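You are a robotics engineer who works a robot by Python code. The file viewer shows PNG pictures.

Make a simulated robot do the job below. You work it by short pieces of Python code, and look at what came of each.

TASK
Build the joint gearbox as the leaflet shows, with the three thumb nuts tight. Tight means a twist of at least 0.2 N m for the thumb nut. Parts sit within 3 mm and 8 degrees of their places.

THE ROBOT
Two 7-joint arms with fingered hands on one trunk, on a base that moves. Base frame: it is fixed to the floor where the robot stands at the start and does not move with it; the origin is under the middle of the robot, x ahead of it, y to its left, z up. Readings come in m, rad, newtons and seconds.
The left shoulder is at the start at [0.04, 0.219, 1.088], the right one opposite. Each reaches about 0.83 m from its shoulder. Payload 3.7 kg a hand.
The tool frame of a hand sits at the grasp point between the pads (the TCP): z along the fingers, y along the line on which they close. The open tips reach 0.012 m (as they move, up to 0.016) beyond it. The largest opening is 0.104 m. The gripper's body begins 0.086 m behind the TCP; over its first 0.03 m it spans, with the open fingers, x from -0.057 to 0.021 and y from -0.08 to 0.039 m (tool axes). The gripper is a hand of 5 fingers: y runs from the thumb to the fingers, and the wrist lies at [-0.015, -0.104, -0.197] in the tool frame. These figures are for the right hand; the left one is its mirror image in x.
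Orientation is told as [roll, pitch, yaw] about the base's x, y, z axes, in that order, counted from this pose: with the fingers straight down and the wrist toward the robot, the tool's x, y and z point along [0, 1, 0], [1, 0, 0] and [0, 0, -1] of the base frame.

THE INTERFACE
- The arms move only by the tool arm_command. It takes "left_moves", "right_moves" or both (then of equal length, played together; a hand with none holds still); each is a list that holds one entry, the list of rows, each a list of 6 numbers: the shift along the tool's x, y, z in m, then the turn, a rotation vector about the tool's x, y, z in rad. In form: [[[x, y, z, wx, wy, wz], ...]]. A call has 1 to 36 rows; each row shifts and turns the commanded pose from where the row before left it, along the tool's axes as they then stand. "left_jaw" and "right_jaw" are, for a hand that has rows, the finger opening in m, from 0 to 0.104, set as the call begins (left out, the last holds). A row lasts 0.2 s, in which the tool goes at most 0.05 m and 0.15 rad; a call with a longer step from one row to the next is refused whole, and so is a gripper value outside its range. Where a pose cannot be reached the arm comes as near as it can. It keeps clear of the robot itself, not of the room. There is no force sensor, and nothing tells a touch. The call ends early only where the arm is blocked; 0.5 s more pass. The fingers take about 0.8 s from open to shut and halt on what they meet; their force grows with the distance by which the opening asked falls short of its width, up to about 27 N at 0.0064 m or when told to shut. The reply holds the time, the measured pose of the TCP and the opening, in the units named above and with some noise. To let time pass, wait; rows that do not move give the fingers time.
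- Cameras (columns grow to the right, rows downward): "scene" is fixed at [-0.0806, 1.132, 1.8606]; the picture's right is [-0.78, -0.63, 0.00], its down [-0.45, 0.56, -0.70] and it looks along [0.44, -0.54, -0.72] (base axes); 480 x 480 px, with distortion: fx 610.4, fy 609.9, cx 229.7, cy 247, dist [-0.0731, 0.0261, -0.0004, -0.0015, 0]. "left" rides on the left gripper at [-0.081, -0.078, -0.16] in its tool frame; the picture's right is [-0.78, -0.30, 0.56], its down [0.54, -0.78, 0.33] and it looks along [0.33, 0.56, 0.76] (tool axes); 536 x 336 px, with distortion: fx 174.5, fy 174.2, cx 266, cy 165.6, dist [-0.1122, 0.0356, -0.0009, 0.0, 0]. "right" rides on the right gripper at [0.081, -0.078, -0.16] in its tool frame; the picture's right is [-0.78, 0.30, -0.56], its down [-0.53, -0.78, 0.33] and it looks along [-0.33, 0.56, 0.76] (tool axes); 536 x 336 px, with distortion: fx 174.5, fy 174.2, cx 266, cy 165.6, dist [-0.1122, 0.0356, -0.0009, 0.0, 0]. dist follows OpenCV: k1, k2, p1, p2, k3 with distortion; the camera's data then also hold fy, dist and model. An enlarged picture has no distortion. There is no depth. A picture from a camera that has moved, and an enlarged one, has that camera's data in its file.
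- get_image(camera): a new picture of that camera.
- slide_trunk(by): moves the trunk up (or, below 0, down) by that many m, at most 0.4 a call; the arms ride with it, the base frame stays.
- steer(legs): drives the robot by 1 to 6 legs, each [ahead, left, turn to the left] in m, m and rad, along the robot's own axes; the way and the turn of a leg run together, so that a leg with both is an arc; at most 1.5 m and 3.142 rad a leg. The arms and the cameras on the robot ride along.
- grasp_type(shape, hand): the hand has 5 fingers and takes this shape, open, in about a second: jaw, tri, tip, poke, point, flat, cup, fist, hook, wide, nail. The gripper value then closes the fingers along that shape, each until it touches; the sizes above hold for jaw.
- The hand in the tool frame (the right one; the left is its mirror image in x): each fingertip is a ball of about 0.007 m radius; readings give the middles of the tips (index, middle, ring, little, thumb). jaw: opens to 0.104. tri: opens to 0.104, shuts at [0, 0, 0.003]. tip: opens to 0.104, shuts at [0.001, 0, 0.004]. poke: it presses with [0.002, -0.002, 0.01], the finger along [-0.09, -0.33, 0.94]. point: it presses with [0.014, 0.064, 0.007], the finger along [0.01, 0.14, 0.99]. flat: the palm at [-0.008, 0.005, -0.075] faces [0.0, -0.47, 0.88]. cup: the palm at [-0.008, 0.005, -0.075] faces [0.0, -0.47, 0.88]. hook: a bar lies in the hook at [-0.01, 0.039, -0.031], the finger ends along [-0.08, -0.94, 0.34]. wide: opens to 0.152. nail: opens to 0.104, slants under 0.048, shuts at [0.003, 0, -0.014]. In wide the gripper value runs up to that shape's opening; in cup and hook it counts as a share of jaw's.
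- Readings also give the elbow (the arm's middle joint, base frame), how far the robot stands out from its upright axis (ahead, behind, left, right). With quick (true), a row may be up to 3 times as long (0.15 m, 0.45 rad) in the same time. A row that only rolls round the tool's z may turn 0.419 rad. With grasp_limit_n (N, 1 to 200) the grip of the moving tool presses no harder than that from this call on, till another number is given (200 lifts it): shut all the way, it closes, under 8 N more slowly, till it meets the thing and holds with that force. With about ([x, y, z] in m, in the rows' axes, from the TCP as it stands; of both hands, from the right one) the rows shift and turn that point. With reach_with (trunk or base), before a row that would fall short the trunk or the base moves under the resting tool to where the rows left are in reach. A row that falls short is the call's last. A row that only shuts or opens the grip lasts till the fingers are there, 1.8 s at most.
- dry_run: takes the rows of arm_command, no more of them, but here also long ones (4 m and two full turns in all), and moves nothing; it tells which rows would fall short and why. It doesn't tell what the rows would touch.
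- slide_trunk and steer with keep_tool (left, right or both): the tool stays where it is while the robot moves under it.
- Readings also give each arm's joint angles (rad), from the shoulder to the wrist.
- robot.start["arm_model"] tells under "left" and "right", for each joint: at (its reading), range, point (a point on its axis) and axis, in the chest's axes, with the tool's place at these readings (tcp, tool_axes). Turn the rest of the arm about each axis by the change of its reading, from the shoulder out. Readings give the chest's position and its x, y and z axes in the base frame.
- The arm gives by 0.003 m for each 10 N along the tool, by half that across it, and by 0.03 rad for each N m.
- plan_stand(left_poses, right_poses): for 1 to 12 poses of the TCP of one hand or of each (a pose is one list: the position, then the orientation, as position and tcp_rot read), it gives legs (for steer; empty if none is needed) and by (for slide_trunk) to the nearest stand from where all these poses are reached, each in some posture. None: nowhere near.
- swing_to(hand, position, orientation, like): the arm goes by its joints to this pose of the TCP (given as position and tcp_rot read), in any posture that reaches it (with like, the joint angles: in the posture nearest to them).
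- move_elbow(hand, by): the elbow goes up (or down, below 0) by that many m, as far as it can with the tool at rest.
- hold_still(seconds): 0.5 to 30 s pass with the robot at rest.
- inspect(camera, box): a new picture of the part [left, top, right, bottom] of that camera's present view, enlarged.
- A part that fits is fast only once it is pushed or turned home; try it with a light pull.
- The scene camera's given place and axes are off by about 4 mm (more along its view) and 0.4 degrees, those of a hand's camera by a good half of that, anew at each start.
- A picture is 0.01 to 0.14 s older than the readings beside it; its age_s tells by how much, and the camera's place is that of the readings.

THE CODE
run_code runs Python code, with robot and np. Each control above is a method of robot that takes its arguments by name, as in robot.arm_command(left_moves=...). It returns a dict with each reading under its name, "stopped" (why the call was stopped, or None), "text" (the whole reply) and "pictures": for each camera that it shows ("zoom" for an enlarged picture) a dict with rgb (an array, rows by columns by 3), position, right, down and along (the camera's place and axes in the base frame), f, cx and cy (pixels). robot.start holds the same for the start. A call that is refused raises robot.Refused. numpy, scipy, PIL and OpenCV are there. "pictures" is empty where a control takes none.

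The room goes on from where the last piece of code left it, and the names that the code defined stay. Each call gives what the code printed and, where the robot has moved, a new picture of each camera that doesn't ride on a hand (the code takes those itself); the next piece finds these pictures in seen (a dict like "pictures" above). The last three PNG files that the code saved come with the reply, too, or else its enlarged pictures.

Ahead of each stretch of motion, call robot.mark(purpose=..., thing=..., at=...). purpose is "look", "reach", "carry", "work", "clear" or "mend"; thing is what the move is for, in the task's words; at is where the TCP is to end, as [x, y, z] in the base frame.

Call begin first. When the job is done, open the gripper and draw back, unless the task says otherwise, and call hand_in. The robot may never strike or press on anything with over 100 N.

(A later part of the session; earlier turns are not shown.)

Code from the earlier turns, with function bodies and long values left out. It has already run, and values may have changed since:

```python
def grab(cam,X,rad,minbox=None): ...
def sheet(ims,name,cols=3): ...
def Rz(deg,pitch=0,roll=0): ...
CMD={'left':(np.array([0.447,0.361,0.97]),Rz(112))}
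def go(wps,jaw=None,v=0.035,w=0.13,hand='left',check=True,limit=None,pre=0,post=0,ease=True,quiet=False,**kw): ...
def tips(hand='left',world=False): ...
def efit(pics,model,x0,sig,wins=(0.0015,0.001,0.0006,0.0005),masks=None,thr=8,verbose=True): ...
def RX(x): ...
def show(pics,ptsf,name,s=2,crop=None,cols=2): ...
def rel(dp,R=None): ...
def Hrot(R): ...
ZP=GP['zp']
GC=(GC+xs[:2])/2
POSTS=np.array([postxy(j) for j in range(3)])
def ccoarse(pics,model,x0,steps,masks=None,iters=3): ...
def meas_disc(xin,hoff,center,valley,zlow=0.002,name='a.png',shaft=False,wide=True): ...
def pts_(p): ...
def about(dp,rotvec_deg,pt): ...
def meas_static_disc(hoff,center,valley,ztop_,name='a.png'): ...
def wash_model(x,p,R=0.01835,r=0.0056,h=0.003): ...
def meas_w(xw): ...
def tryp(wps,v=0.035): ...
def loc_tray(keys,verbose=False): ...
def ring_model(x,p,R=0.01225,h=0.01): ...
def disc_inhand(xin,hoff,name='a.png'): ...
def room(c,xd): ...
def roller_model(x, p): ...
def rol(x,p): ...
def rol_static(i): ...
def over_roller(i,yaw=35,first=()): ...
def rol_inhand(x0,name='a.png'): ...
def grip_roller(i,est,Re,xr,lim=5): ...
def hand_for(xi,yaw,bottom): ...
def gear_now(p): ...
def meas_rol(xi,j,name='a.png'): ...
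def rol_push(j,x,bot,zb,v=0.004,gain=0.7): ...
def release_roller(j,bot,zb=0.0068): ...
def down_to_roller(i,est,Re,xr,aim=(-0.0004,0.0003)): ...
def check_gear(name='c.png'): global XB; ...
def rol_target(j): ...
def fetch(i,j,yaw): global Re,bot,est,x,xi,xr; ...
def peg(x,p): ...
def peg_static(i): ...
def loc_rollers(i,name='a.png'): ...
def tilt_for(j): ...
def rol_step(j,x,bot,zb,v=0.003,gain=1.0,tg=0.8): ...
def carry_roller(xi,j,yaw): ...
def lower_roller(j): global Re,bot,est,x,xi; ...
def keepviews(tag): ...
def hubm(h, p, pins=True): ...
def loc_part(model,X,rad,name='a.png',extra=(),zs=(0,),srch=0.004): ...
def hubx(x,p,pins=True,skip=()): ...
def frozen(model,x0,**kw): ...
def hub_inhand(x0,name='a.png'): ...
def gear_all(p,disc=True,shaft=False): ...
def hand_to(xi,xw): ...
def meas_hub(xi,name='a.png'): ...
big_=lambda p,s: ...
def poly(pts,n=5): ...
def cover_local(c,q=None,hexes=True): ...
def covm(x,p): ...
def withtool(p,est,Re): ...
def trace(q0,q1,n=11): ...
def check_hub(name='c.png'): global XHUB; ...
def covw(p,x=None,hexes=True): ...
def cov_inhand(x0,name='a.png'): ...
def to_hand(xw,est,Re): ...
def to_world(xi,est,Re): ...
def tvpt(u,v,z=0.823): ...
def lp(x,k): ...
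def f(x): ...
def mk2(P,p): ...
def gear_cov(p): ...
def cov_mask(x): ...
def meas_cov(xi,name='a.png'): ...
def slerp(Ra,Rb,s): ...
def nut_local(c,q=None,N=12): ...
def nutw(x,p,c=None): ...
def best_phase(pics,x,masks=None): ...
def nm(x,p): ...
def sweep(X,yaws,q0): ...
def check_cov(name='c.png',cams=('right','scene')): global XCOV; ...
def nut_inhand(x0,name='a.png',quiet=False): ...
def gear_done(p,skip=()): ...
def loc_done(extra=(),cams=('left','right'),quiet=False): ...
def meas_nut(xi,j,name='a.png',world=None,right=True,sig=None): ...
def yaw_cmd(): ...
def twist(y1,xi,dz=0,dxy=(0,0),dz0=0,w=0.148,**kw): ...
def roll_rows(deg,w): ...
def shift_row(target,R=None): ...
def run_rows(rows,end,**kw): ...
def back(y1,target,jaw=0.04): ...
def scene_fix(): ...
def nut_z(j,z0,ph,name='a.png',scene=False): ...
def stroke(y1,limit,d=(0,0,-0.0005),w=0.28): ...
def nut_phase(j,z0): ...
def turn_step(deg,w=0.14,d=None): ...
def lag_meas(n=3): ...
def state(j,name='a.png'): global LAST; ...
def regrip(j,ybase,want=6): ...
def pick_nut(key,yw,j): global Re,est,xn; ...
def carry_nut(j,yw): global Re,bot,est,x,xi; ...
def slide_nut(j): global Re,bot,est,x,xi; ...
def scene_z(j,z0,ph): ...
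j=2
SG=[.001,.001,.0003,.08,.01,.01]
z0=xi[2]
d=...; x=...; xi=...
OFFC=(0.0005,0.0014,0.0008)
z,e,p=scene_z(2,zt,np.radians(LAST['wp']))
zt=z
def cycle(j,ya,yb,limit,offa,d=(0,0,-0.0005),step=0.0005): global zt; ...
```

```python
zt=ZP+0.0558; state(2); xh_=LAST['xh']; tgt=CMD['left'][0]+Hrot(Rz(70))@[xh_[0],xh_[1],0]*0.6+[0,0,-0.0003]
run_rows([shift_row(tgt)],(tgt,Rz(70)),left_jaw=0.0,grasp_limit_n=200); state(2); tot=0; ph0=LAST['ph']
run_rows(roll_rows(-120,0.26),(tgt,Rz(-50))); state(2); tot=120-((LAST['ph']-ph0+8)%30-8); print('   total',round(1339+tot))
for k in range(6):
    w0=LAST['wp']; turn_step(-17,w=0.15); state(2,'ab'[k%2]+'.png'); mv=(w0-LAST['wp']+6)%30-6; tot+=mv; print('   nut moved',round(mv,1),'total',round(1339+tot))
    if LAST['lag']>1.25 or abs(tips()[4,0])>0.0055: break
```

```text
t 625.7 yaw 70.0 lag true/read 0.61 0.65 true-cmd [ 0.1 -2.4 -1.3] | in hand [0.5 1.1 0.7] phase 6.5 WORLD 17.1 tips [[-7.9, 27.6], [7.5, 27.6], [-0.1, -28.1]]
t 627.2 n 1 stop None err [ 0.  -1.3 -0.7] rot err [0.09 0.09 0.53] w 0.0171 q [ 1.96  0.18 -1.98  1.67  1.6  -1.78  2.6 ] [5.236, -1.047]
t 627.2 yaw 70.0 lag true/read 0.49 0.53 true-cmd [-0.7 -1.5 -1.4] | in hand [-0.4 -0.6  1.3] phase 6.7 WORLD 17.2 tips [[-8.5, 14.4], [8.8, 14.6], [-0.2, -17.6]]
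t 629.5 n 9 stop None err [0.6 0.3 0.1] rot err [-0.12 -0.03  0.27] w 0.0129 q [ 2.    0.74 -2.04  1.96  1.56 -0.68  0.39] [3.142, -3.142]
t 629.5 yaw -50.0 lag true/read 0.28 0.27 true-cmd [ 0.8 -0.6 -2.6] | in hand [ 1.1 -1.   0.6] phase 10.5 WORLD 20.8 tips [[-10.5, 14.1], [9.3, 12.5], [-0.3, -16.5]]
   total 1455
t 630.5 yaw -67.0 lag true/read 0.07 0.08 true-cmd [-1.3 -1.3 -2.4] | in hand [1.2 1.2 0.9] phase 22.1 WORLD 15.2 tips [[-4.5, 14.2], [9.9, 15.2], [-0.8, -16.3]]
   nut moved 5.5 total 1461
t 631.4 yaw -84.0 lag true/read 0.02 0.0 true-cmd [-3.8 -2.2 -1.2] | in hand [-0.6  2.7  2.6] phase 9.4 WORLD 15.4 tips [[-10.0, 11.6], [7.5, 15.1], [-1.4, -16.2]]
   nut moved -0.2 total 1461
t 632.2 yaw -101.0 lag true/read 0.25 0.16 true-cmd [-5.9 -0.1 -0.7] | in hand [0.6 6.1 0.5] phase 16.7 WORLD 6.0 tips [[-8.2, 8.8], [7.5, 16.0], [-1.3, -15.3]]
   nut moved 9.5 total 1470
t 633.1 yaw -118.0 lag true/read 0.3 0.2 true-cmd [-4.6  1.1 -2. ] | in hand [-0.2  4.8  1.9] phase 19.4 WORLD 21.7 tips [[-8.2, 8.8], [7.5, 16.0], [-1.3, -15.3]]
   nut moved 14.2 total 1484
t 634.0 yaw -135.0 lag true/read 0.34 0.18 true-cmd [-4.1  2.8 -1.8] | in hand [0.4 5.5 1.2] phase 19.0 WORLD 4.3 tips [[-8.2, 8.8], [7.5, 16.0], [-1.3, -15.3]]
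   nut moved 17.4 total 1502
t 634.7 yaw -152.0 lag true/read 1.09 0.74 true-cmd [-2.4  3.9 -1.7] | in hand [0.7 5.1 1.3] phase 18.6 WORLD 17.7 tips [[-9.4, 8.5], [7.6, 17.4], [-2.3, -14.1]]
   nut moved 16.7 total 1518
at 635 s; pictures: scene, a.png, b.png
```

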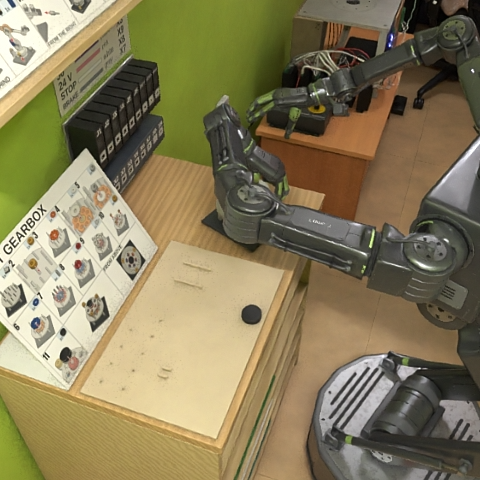

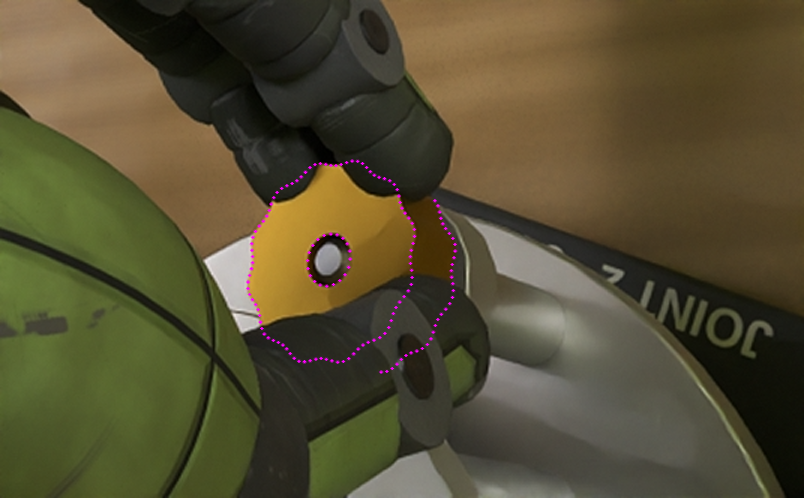

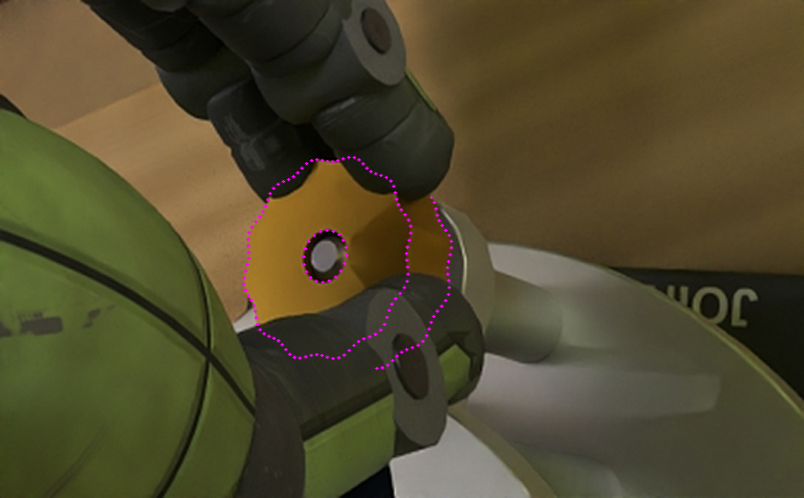

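```python
l0=LAST['lag']; run_rows([[0.0]*6],CMD['left'],left_jaw=0.04); state(2); print('spring-back',round(l0-LAST['lag'],2))
zt=ZP+0.0557
regrip(2,-95,want=13); base=LAST['lag']
for k in range(4):
    w0=LAST['wp']; turn_step(-10,w=0.09); state(2,'ab'[k%2]+'.png'); print('   nut moved',round((w0-LAST['wp']+8)%30-8,1))
    if LAST['lag']-base>0.85 or abs(tips()[4,0])>0.005: break
```

```text
t 636.2 n 1 stop None err [ 0.2  0.3 -0.4] rot err [ 0.18 -0.1   0.45] w 0.0423 q [ 1.66  0.37 -1.64  1.16  2.28 -1.74 -1.81] [1.222, -4.887]
t 636.2 yaw -152.0 lag true/read 0.58 0.45 true-cmd [-0.4  0.  -1.5] | in hand [0.5 1.1 1.2] phase 19.8 WORLD 18.4 tips [[-8.9, 26.9], [9.1, 27.3], [-0.6, -27.5]]
spring-back 0.51
t 637.6 n 4 stop None err [-0.6  0.7 -0.1] rot err [-0.13  0.16  0.35] w 0.0426 q [ 1.78  0.73 -1.79  1.71  2.1  -0.93 -0.66] [2.443, -3.665]
t 637.6 yaw -84.6 lag true/read 0.3 0.35 true-cmd [-0.1 -1.  -0.8] | in hand [ 0.9 -0.2  0.5] phase 12.6 WORLD 18.4 tips [[-8.9, 26.9], [9.1, 27.3], [-0.6, -27.5]]
t 638.2 n 1 stop None err [0.6 0.4 1.3] rot err [-0.12  0.05  0.3 ] w 0.0325 q [ 1.78  0.73 -1.79  1.71  2.1  -0.93 -0.66] [2.443, -3.665]
t 638.2 yaw -84.6 lag true/read 0.18 0.3 true-cmd [-0.2 -0.7 -0.7] | in hand [ 0.9  0.1 -0.1] phase 12.3 WORLD 17.9 tips [[-8.8, 22.2], [9.5, 19.6], [0.3, -24.0]]
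t 639.6 yaw -94.6 lag true/read 0.3 0.21 true-cmd [-0.2  0.1 -1.6] | in hand [1.5 0.6 0.4] phase 22.5 WORLD 18.2 tips [[-9.6, 14.1], [9.7, 15.9], [-1.6, -16.0]]
   nut moved -0.3
t 640.5 yaw -104.6 lag true/read 0.34 0.3 true-cmd [ 0.2 -0.  -1.9] | in hand [1.2 0.4 0.5] phase 2.3 WORLD 18.0 tips [[-7.1, 15.5], [9.3, 15.2], [-4.0, -16.3]]
   nut moved 0.2
t 641.3 yaw -114.6 lag true/read 0.67 0.5 true-cmd [ 0.5  0.3 -2. ] | in hand [1.2 0.4 0.4] phase 4.9 WORLD 11.0 tips [[-6.6, 14.9], [9.3, 15.2], [-4.0, -16.3]]
   nut moved 7.0
t 642.1 yaw -124.6 lag true/read 0.65 0.53 true-cmd [-0.1  0.8 -1.7] | in hand [1.3 0.9 0.4] phase 2.4 WORLD 28.5 tips [[-10.1, 14.8], [9.2, 14.2], [-3.8, -15.7]]
   nut moved 12.5
at 642 s; pictures: scene, a.png, b.png
```

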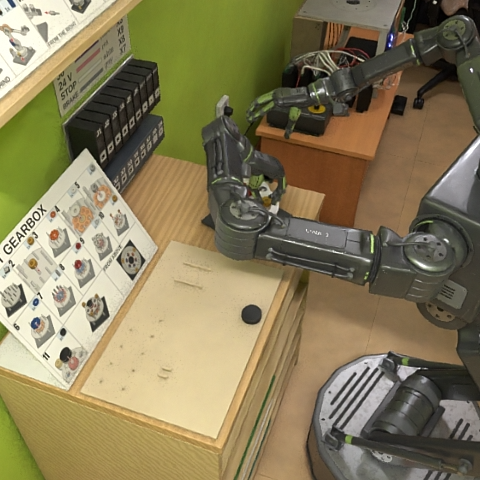

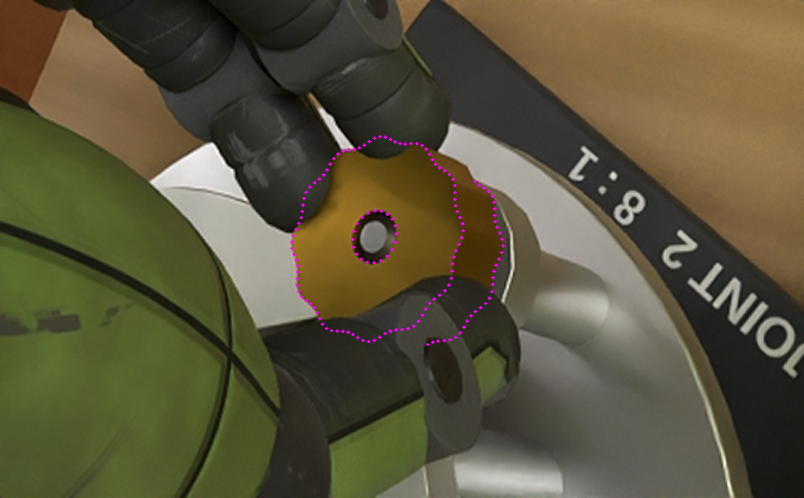

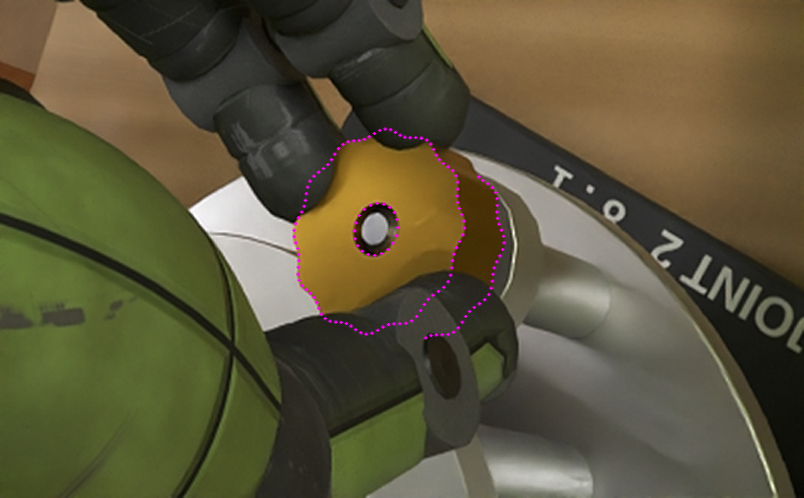

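```python
for k in range(4):
    w0=LAST['wp']; turn_step(-10,w=0.09); state(2,'ab'[k%2]+'.png'); print('   nut moved',round((w0-LAST['wp']+8)%30-8,1))
    if LAST['lag']>1.25 or abs(tips()[4,0])>0.006: break
```

```text
t 642.8 yaw -134.6 lag true/read 0.77 0.56 true-cmd [-0.3  1.3 -1.6] | in hand [1.4 1.5 0.3] phase 2.9 WORLD 19.1 tips [[-7.6, 14.0], [9.2, 14.2], [-1.7, -16.4]]
   nut moved 9.4
t 643.5 yaw -144.6 lag true/read 0.97 0.77 true-cmd [-0.2  1.5 -1.3] | in hand [1.4 1.4 0.5] phase 4.2 WORLD 10.6 tips [[-7.6, 14.0], [9.2, 14.2], [-1.7, -16.4]]
   nut moved 8.5
t 644.2 yaw -154.6 lag true/read 1.03 0.8 true-cmd [ 0.2  1.8 -0.4] | in hand [1.6 1.5 0.3] phase 5.4 WORLD 1.8 tips [[-7.7, 15.0], [9.2, 14.2], [-1.7, -16.4]]
   nut moved 8.8
t 644.8 yaw -164.6 lag true/read 1.6 1.17 true-cmd [ 0.5  1.9 -1.5] | in hand [1.4 1.5 0.4] phase 7.1 WORLD 24.1 tips [[-7.7, 15.0], [9.2, 14.2], [-1.7, -16.4]]
   nut moved 7.7
at 645 s; pictures: scene, a.png, b.png
```

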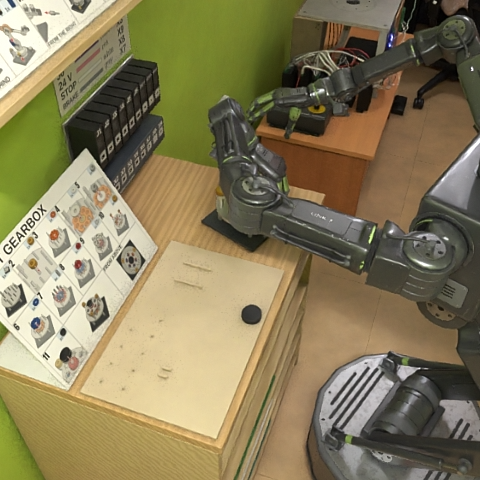

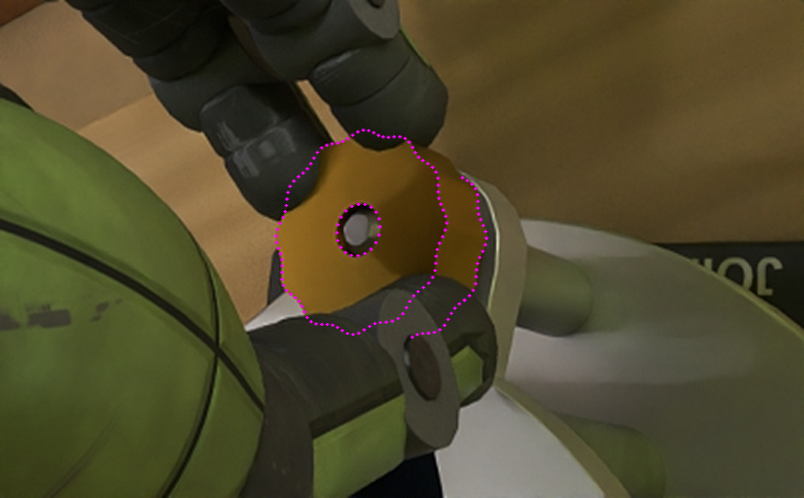

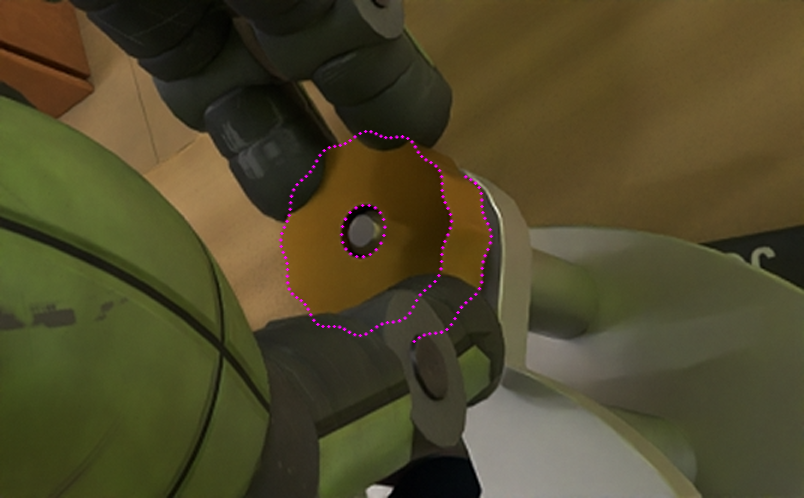

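```python
robot.mark(purpose='clear',thing='thumb nut',at=[float(POSTS[2][0]),float(POSTS[2][1]),0.96])
l0=LAST['lag']; run_rows([[0.0]*6],CMD['left'],left_jaw=0.04); state(2,'b.png'); print('spring-back',round(l0-LAST['lag'],2)); PHC=LAST['wp']; NUTS_ON=[0,1,2]
zt=ZP+0.0557; TB=np.r_[POSTS[1]+[0.0008,0.0008],zt+0.0014]; robot.mark(purpose='reach',thing='thumb nut',at=[float(v) for v in TB])
p=CMD['left'][0]; yb=-28
wps=[rel([0,0,0.022],Rz(yaw_cmd()+5)),(0.75*p+0.25*TB+[0,0,0.042],Rz(-125)),(0.2*p+0.8*TB+[0,0,0.042],Rz(-60)),(TB+[0,0,0.022],Rz(yb))]
print(tryp(wps)); go(wps,v=0.03,w=0.145,post=1); g=loc_done(cams=('left',)); est,Re=g['tool']
off=0.6*(est-CMD['left'][0])+0.4*np.array([-0.001,-0.0008,-0.002]); go([(np.r_[POSTS[1],zt-0.0008]-off,Rz(yb))],v=0.009,post=1); state(1)
```

```text
t 646.3 n 1 stop None err [ 0.5  0.6 -1.1] rot err [0.28 0.08 0.25] w 0.0417 q [ 1.65  0.29 -1.64  1.08  2.23 -1.86 -1.99] [1.047, -5.061]
t 646.3 yaw -164.6 lag true/read 0.45 0.25 true-cmd [ 0.1 -1.  -2.8] | in hand [ 0.2 -0.3  2. ] phase 8.7 WORLD 24.6 tips [[-8.1, 27.2], [9.0, 26.8], [0.1, -28.7]]
spring-back 1.16
every row is in reach
t 650.3 n 19 stop None pos [0.6375 0.2763 0.9368] err mm [ 0.5 -0.3 -1.1] rot err [-0.07  0.23  0.1 ] w 0.0417 q [ 2.09  0.58 -2.18  1.61  1.68 -0.68  0.53]
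true [0.6364 0.2756 0.9361] true-cmd mm [-0.6 -1.  -1.8] rot [-0.34  0.02  0.16] true-read [-1.1 -0.7 -0.7]
t 651.4 n 5 stop None pos [0.6374 0.2765 0.9161] err mm [ 0.5 -0.2  0.5] rot err [-0.07  0.23 -0.02] w 0.0417 q [ 2.01  0.6  -2.14  1.61  1.58 -0.69  0.58]
t 651.4 yaw -28.0 lag true/read 0.13 -0.02 true-cmd [-0.9 -1.1 -1.7] | in hand [-0.4  0.3  0.1] phase 12.8 WORLD 15.0 tips [[-8.1, 27.2], [9.0, 26.8], [0.1, -28.7]]
at 651 s; pictures: scene, b.png, a.png
```

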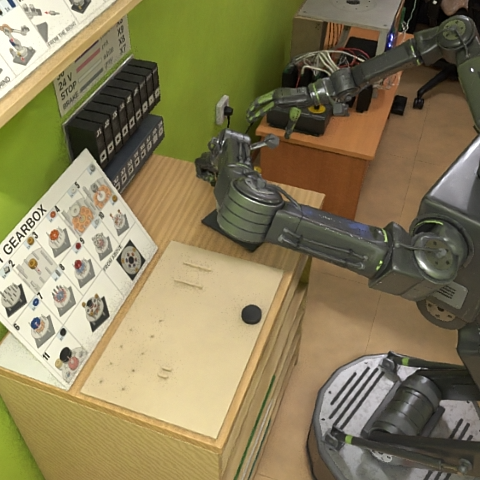

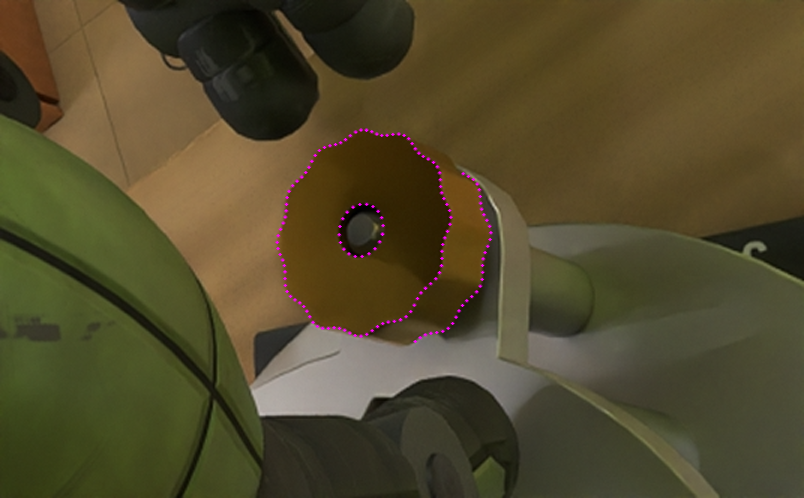

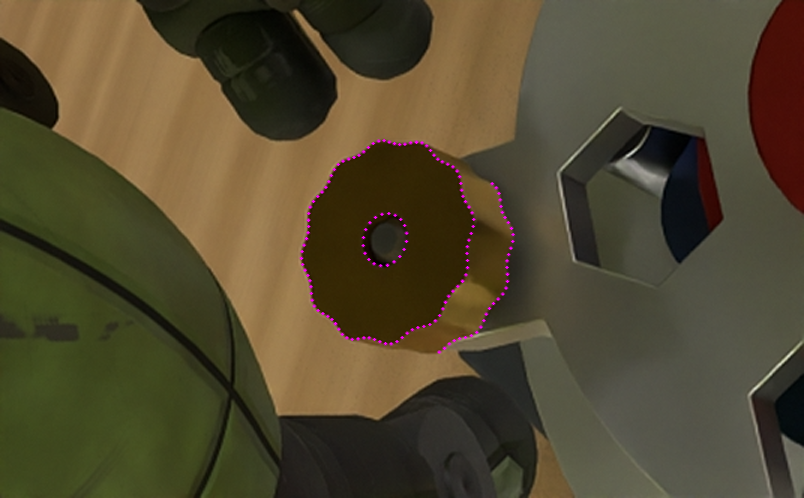

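```python
print(CMD['left'], yaw_cmd(), LAST)
print(tips())
```

```text
(array([0.6369, 0.2767, 0.9156]), array([[ 0.4695,  0.8829,  0.    ],
       [ 0.8829, -0.4695,  0.    ],
       [ 0.    ,  0.    , -1.    ]])) -28.0 {'lag': np.float64(0.12835187328337838), 'wp': np.float64(14.953485845518564), 'ph': np.float64(12.825133972235186), 'xh': array([-0.0004,  0.0003,  0.0001,  0.2238,  0.    ,  0.    ]), 'est': array([0.636 , 0.2757, 0.9139]), 'Re': array([[ 0.4675,  0.884 , -0.002 ],
       [ 0.884 , -0.4675, -0.0061],
       [-0.0063,  0.0011, -1.    ]])}
[[-0.0081  0.0272  0.0046]
 [ 0.009   0.0268  0.0037]
 [ 0.0247 -0.0069 -0.0563]
 [ 0.0357 -0.0079 -0.0617]
 [ 0.0001 -0.0287  0.0029]]
at 651 s; pictures: none, as the robot has not moved
```

```python
robot.mark(purpose='work',thing='thumb nut',at=[float(a) for a in CMD['left'][0]])
tgt=CMD['left'][0]+np.array([0,0,-0.0006])
run_rows([shift_row(tgt)]+[[0.0]*6]*2,(tgt,CMD['left'][1]),left_jaw=0.0,grasp_limit_n=200)
state(1)
turn_step(-20,w=0.09); state(1)
for k in range(3):
    if LAST['lag']>1.2 or abs(tips()[4,0])>0.006: break
    turn_step(-8,w=0.09); state(1)
```

```text
t 653.7 n 3 stop None err [-0.5 -0.2 -0.9] rot err [0.03 0.18 0.1 ] w 0.017 q [ 2.01  0.6  -2.14  1.62  1.58 -0.68  0.58] [1.571, -2.618]
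t 653.7 yaw -28.0 lag true/read 0.27 0.1 true-cmd [-1.1 -0.5 -2.5] | in hand [-0.1 -0.1  1.7] phase 12.7 WORLD 14.9 tips [[-8.7, 13.3], [8.0, 14.2], [-1.3, -17.6]]
t 655.7 yaw -48.0 lag true/read 0.62 0.62 true-cmd [ 0.1  1.4 -2.8] | in hand [ 0.5 -2.3  2.1] phase 1.6 WORLD 14.2 tips [[-9.3, 14.8], [8.8, 13.3], [4.8, -16.2]]
t 656.6 yaw -56.0 lag true/read 0.83 0.54 true-cmd [ 1.   1.7 -2.8] | in hand [ 0.6 -3.2  2.2] phase 7.1 WORLD 11.9 tips [[-8.4, 15.7], [9.9, 12.0], [1.6, -16.7]]
t 657.4 yaw -64.0 lag true/read 0.99 0.8 true-cmd [ 2.   2.2 -3. ] | in hand [ 1.  -4.2  2.4] phase 13.4 WORLD 10.4 tips [[-6.1, 16.7], [8.4, 11.8], [-0.5, -16.0]]
t 658.2 yaw -72.0 lag true/read 0.97 0.9 true-cmd [ 2.5  2.  -2.8] | in hand [ 1.2 -4.5  2.2] phase 20.3 WORLD 9.3 tips [[-6.1, 16.7], [9.0, 11.3], [-2.0, -15.9]]
at 658 s; pictures: scene, a.png
```

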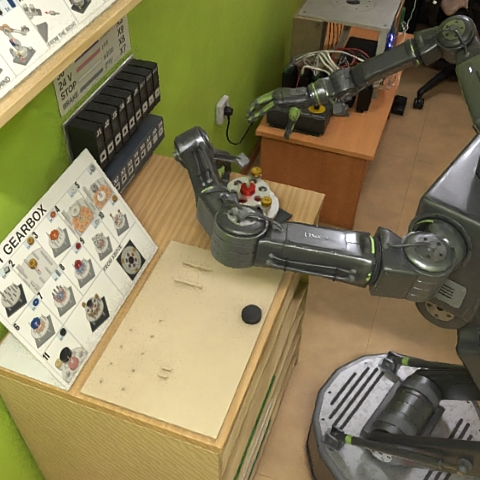

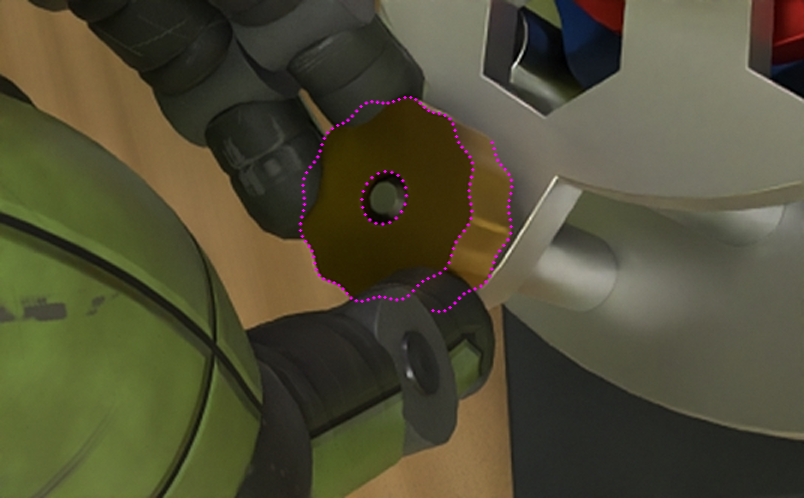

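```python
robot.mark(purpose='clear',thing='thumb nut',at=[0.6369,0.2767,0.97])
run_rows([[0.0]*6],CMD['left'],left_jaw=0.042)
state(1)
import inspect as _i
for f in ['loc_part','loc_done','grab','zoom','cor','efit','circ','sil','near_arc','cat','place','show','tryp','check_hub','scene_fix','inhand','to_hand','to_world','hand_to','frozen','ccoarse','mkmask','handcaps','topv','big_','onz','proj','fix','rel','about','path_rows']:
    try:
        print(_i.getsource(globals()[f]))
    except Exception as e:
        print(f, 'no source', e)
```

```text
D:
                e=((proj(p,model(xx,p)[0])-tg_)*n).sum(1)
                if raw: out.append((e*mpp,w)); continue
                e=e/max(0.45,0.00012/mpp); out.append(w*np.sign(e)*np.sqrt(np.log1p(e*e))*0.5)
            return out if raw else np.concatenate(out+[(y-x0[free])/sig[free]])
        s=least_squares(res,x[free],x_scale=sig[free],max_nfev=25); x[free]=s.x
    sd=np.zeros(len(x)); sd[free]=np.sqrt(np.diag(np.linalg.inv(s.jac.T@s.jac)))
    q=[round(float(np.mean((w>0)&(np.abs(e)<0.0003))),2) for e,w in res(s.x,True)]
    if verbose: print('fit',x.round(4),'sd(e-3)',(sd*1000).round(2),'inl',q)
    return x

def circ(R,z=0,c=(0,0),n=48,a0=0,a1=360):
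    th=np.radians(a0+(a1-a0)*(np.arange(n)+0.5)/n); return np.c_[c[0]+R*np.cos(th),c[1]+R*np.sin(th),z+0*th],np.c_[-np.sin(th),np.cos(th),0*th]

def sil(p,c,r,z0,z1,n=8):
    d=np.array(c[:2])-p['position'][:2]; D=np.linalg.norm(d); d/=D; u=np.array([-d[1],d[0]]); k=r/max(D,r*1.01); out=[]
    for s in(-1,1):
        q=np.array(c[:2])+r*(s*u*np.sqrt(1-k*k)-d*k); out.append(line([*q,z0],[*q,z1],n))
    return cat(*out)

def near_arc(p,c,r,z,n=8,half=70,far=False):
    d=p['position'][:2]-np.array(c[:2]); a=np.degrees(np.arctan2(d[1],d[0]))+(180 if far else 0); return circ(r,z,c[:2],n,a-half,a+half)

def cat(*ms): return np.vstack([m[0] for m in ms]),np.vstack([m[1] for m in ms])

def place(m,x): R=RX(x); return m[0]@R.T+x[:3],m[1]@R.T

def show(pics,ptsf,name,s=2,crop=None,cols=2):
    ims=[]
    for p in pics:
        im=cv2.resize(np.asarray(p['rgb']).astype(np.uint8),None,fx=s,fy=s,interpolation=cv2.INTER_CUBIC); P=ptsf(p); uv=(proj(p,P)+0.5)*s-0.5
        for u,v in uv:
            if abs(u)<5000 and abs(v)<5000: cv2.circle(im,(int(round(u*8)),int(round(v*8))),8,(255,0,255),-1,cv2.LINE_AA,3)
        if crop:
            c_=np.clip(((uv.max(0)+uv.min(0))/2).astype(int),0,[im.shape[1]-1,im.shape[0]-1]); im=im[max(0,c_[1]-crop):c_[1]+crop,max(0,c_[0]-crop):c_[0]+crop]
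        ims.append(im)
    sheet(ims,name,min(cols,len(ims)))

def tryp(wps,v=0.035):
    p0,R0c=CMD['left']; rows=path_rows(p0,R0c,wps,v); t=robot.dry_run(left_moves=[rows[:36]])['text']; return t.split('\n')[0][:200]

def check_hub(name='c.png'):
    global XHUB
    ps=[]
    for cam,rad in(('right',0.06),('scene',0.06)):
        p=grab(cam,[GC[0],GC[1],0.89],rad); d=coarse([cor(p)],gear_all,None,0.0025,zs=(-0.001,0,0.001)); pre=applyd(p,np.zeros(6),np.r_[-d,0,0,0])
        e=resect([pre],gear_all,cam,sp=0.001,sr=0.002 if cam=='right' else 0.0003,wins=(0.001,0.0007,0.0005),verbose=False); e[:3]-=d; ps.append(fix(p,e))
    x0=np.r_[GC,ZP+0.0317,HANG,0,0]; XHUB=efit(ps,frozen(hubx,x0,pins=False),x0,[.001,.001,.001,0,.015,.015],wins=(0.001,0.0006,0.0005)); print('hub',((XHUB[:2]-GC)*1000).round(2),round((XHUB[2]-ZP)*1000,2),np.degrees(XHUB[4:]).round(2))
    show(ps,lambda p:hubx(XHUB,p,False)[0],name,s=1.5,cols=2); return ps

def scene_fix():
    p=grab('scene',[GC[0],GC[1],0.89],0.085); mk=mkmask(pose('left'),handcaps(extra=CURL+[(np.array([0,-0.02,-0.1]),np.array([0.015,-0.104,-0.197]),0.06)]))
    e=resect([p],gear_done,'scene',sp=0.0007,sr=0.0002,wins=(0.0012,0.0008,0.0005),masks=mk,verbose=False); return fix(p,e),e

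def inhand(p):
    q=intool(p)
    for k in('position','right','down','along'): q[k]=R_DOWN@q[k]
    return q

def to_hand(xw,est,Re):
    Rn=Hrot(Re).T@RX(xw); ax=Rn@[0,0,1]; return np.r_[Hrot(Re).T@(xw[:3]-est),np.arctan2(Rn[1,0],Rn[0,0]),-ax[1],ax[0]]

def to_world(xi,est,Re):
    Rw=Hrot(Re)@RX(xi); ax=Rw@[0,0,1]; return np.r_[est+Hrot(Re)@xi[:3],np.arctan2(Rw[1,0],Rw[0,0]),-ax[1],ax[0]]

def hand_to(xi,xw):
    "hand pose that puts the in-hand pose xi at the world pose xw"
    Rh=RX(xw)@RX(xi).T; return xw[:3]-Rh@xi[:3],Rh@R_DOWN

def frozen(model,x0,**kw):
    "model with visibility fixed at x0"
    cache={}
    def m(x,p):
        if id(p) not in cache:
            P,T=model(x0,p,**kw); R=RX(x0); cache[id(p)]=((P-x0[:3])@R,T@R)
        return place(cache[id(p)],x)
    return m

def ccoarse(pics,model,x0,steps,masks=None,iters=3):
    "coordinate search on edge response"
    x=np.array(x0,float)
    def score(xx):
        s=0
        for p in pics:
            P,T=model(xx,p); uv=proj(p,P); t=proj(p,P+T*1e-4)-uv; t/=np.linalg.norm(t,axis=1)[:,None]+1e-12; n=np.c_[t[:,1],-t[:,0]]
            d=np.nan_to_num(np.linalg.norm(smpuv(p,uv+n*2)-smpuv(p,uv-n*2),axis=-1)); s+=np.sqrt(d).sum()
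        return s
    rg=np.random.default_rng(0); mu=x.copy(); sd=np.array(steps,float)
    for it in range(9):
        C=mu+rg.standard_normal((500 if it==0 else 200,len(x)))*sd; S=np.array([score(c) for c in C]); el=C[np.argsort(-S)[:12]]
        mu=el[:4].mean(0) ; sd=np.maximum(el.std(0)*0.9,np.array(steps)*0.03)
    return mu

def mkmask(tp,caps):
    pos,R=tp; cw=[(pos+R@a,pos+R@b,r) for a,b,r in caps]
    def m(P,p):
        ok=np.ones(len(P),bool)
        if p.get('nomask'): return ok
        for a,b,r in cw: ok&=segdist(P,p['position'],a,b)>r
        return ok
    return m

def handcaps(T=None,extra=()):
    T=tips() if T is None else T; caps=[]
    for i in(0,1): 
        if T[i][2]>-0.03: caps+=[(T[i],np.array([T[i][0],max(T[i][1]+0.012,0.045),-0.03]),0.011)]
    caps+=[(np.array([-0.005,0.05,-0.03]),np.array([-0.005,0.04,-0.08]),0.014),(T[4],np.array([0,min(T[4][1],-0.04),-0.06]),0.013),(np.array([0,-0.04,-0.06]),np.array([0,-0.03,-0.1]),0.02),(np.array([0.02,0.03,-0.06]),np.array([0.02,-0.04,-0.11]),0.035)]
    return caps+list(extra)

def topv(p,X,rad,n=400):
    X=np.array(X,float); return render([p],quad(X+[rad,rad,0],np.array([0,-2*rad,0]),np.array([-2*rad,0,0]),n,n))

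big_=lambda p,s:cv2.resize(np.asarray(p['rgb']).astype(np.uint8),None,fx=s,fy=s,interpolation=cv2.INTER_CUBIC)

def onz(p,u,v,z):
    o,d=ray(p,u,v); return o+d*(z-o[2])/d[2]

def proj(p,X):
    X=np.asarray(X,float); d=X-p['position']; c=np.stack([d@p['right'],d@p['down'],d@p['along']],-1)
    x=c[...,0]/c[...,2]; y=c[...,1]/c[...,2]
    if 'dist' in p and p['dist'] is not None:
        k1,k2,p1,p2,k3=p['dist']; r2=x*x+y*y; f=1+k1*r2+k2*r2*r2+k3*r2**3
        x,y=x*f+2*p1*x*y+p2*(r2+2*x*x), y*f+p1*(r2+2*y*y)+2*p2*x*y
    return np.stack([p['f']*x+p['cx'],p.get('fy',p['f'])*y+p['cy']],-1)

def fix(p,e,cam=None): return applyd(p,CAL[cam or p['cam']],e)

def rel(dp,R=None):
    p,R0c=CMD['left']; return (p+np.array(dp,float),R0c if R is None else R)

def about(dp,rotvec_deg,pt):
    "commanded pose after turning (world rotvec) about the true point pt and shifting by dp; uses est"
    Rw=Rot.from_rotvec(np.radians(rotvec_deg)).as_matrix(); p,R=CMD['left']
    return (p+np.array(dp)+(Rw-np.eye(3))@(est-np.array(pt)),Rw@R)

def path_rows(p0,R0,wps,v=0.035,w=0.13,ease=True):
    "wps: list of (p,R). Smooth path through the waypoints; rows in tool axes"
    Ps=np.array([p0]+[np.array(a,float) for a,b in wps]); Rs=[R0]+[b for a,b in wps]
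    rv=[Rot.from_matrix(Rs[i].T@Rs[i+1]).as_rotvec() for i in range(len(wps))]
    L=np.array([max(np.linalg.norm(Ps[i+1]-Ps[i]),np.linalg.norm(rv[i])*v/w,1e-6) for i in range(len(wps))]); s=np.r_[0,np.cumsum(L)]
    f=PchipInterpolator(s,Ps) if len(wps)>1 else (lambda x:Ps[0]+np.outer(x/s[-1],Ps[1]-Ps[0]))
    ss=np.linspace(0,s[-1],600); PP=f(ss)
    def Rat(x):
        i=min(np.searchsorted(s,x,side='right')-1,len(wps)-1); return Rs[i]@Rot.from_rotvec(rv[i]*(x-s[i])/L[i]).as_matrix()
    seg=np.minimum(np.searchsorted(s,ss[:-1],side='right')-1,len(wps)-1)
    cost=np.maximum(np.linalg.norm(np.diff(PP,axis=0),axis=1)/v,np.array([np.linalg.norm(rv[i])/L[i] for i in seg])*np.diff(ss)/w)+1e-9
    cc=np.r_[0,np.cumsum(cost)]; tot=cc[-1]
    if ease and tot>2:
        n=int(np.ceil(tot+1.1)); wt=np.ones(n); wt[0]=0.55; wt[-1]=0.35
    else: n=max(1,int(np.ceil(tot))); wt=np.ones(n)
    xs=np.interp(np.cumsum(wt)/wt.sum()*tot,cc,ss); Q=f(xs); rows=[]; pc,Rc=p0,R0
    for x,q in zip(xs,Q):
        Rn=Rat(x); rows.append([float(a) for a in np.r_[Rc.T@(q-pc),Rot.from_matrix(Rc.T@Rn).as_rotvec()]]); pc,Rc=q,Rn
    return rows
at 660 s; pictures: scene, a.png
```

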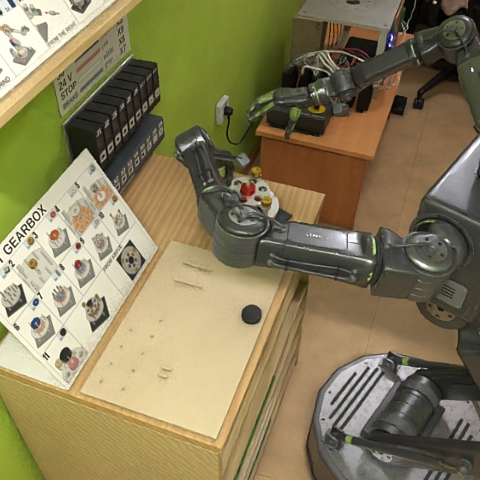

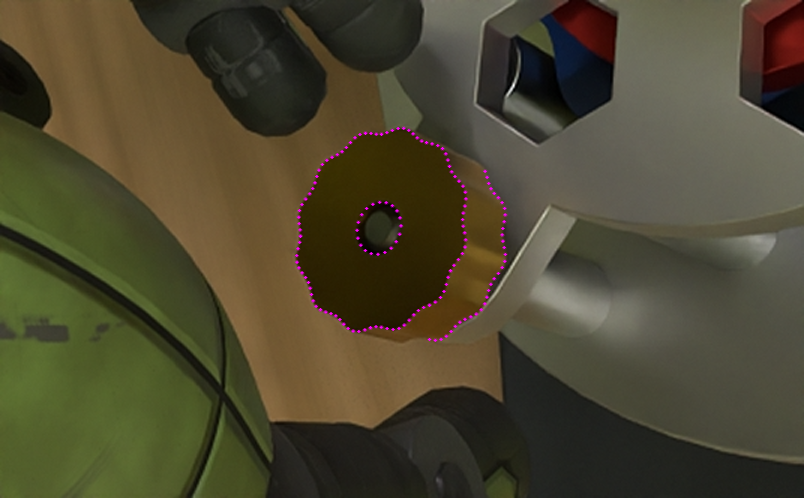

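```python
print(LAST)
import inspect as _i
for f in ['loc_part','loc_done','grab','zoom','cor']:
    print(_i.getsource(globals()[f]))
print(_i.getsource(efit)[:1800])
z1=robot.inspect(camera='scene',box=[40,330,105,395])['pictures']['zoom']
z2=robot.inspect(camera='scene',box=[222,286,282,346])['pictures']['zoom']
sheet([big_(z1,1.5),big_(z2,1.5)],'a.png',2)
```

```text
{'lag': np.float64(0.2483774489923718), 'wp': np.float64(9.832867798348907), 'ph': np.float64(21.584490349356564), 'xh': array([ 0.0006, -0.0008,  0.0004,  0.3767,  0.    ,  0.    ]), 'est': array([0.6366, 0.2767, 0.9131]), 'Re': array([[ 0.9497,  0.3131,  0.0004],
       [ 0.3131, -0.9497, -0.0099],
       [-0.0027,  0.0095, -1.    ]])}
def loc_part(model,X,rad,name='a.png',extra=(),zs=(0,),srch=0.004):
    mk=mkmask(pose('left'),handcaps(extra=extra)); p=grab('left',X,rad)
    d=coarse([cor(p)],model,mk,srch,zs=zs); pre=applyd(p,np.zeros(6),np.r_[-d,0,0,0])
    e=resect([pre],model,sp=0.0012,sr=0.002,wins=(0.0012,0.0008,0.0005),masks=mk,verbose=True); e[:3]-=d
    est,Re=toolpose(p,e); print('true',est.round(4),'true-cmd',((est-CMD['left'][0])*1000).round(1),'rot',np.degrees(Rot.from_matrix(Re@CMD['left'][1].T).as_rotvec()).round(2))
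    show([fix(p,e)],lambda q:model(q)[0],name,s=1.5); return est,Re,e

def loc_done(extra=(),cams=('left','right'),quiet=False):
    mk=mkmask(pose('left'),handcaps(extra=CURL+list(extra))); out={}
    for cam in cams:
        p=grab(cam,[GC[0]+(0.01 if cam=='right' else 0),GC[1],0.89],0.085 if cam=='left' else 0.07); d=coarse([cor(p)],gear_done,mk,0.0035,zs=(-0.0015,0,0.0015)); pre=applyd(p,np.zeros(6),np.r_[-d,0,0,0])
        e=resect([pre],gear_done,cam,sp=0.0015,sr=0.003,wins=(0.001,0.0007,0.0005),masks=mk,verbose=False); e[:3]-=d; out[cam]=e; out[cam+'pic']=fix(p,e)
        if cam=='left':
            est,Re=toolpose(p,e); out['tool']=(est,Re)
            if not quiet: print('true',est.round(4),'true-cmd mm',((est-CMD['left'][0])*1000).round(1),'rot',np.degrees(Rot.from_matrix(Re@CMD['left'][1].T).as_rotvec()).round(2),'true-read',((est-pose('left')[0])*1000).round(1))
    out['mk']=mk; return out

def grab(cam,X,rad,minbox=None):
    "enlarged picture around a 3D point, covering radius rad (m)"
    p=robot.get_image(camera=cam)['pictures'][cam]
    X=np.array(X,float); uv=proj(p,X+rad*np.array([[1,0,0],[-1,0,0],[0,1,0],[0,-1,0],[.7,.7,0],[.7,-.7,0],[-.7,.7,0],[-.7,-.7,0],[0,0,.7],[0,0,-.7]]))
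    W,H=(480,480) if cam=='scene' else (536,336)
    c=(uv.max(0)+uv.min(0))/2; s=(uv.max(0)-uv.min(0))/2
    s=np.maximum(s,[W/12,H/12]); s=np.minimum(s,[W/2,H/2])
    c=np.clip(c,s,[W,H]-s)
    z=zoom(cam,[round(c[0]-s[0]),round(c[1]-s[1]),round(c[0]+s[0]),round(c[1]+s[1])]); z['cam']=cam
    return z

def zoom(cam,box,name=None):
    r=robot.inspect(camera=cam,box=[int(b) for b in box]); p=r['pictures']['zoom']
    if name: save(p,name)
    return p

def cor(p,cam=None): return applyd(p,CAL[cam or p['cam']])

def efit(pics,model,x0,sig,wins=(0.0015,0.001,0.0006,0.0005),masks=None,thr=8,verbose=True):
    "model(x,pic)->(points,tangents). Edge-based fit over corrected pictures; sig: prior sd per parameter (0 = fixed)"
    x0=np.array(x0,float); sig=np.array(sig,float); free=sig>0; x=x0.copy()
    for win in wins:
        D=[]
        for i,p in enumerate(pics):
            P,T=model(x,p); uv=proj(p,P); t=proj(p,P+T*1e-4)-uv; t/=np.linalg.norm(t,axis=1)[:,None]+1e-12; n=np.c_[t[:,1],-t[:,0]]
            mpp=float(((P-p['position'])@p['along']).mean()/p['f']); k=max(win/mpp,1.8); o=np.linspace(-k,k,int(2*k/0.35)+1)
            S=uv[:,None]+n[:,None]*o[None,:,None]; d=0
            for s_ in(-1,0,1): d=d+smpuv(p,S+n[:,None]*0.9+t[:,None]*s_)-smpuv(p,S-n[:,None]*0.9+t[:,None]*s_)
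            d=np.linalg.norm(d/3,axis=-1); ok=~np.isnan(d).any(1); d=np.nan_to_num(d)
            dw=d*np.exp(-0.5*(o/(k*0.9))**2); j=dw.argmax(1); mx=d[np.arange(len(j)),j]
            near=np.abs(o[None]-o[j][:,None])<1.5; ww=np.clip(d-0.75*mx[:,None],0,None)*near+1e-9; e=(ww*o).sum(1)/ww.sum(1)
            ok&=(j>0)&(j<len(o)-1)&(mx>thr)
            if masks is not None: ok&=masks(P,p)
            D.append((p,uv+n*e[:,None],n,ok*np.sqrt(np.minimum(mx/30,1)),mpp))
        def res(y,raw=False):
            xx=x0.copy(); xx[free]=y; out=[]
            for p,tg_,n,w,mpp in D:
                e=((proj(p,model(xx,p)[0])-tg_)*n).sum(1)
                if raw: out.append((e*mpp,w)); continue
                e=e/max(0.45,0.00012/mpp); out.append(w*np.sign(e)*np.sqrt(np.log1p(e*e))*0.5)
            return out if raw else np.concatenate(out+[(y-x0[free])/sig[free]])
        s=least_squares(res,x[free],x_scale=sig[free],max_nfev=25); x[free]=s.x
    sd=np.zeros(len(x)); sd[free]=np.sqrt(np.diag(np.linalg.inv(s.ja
at 660 s; pictures: a.png
```

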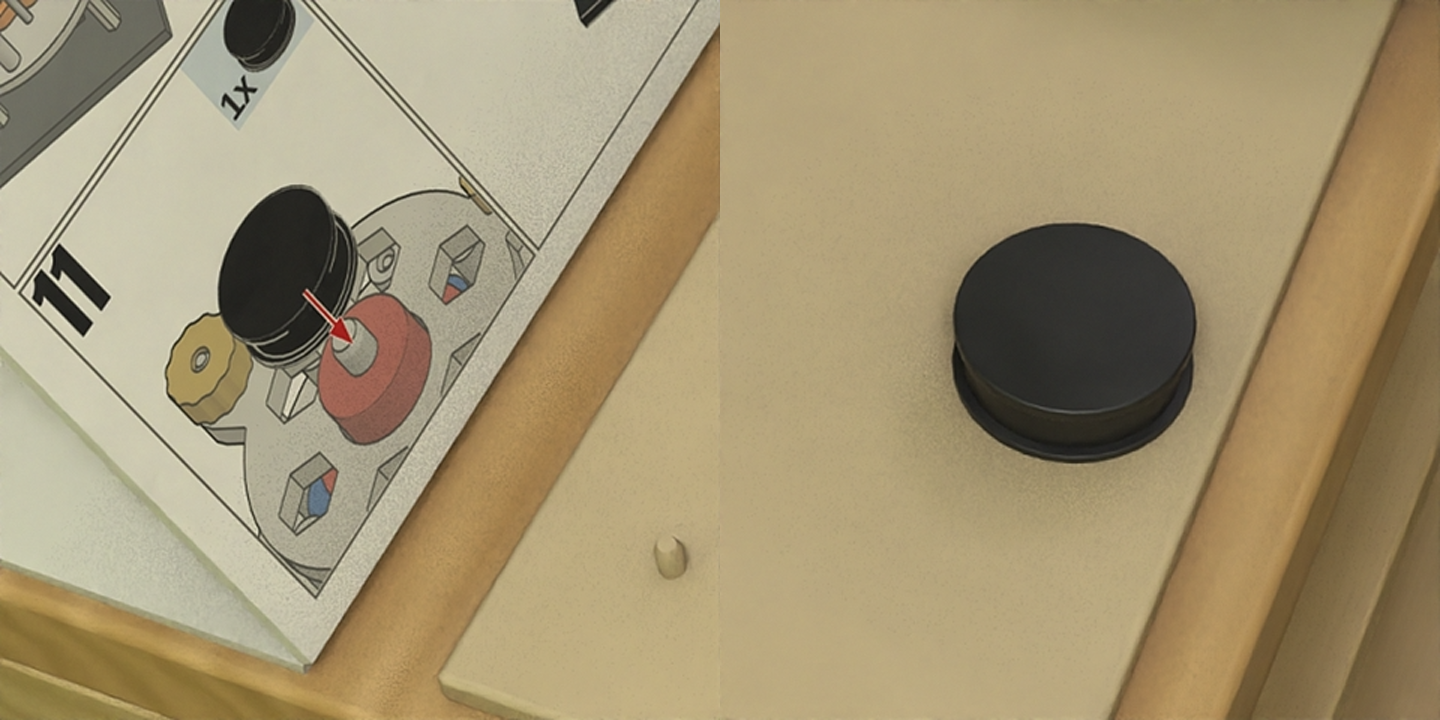

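```python
z1=robot.inspect(camera='scene',box=[52,344,88,380])['pictures']['zoom']
pr=grab('right',[GC[0],GC[1],0.915],0.025); pl=grab('left',[GC[0],GC[1],0.915],0.025); ps=grab('scene',[GC[0],GC[1],0.915],0.025)
sheet([big_(z1,1.3),big_(ps,1.3),big_(pr,1.3),big_(pl,1.3)],'a.png',2)
```

```text
at 660 s; pictures: a.png
```

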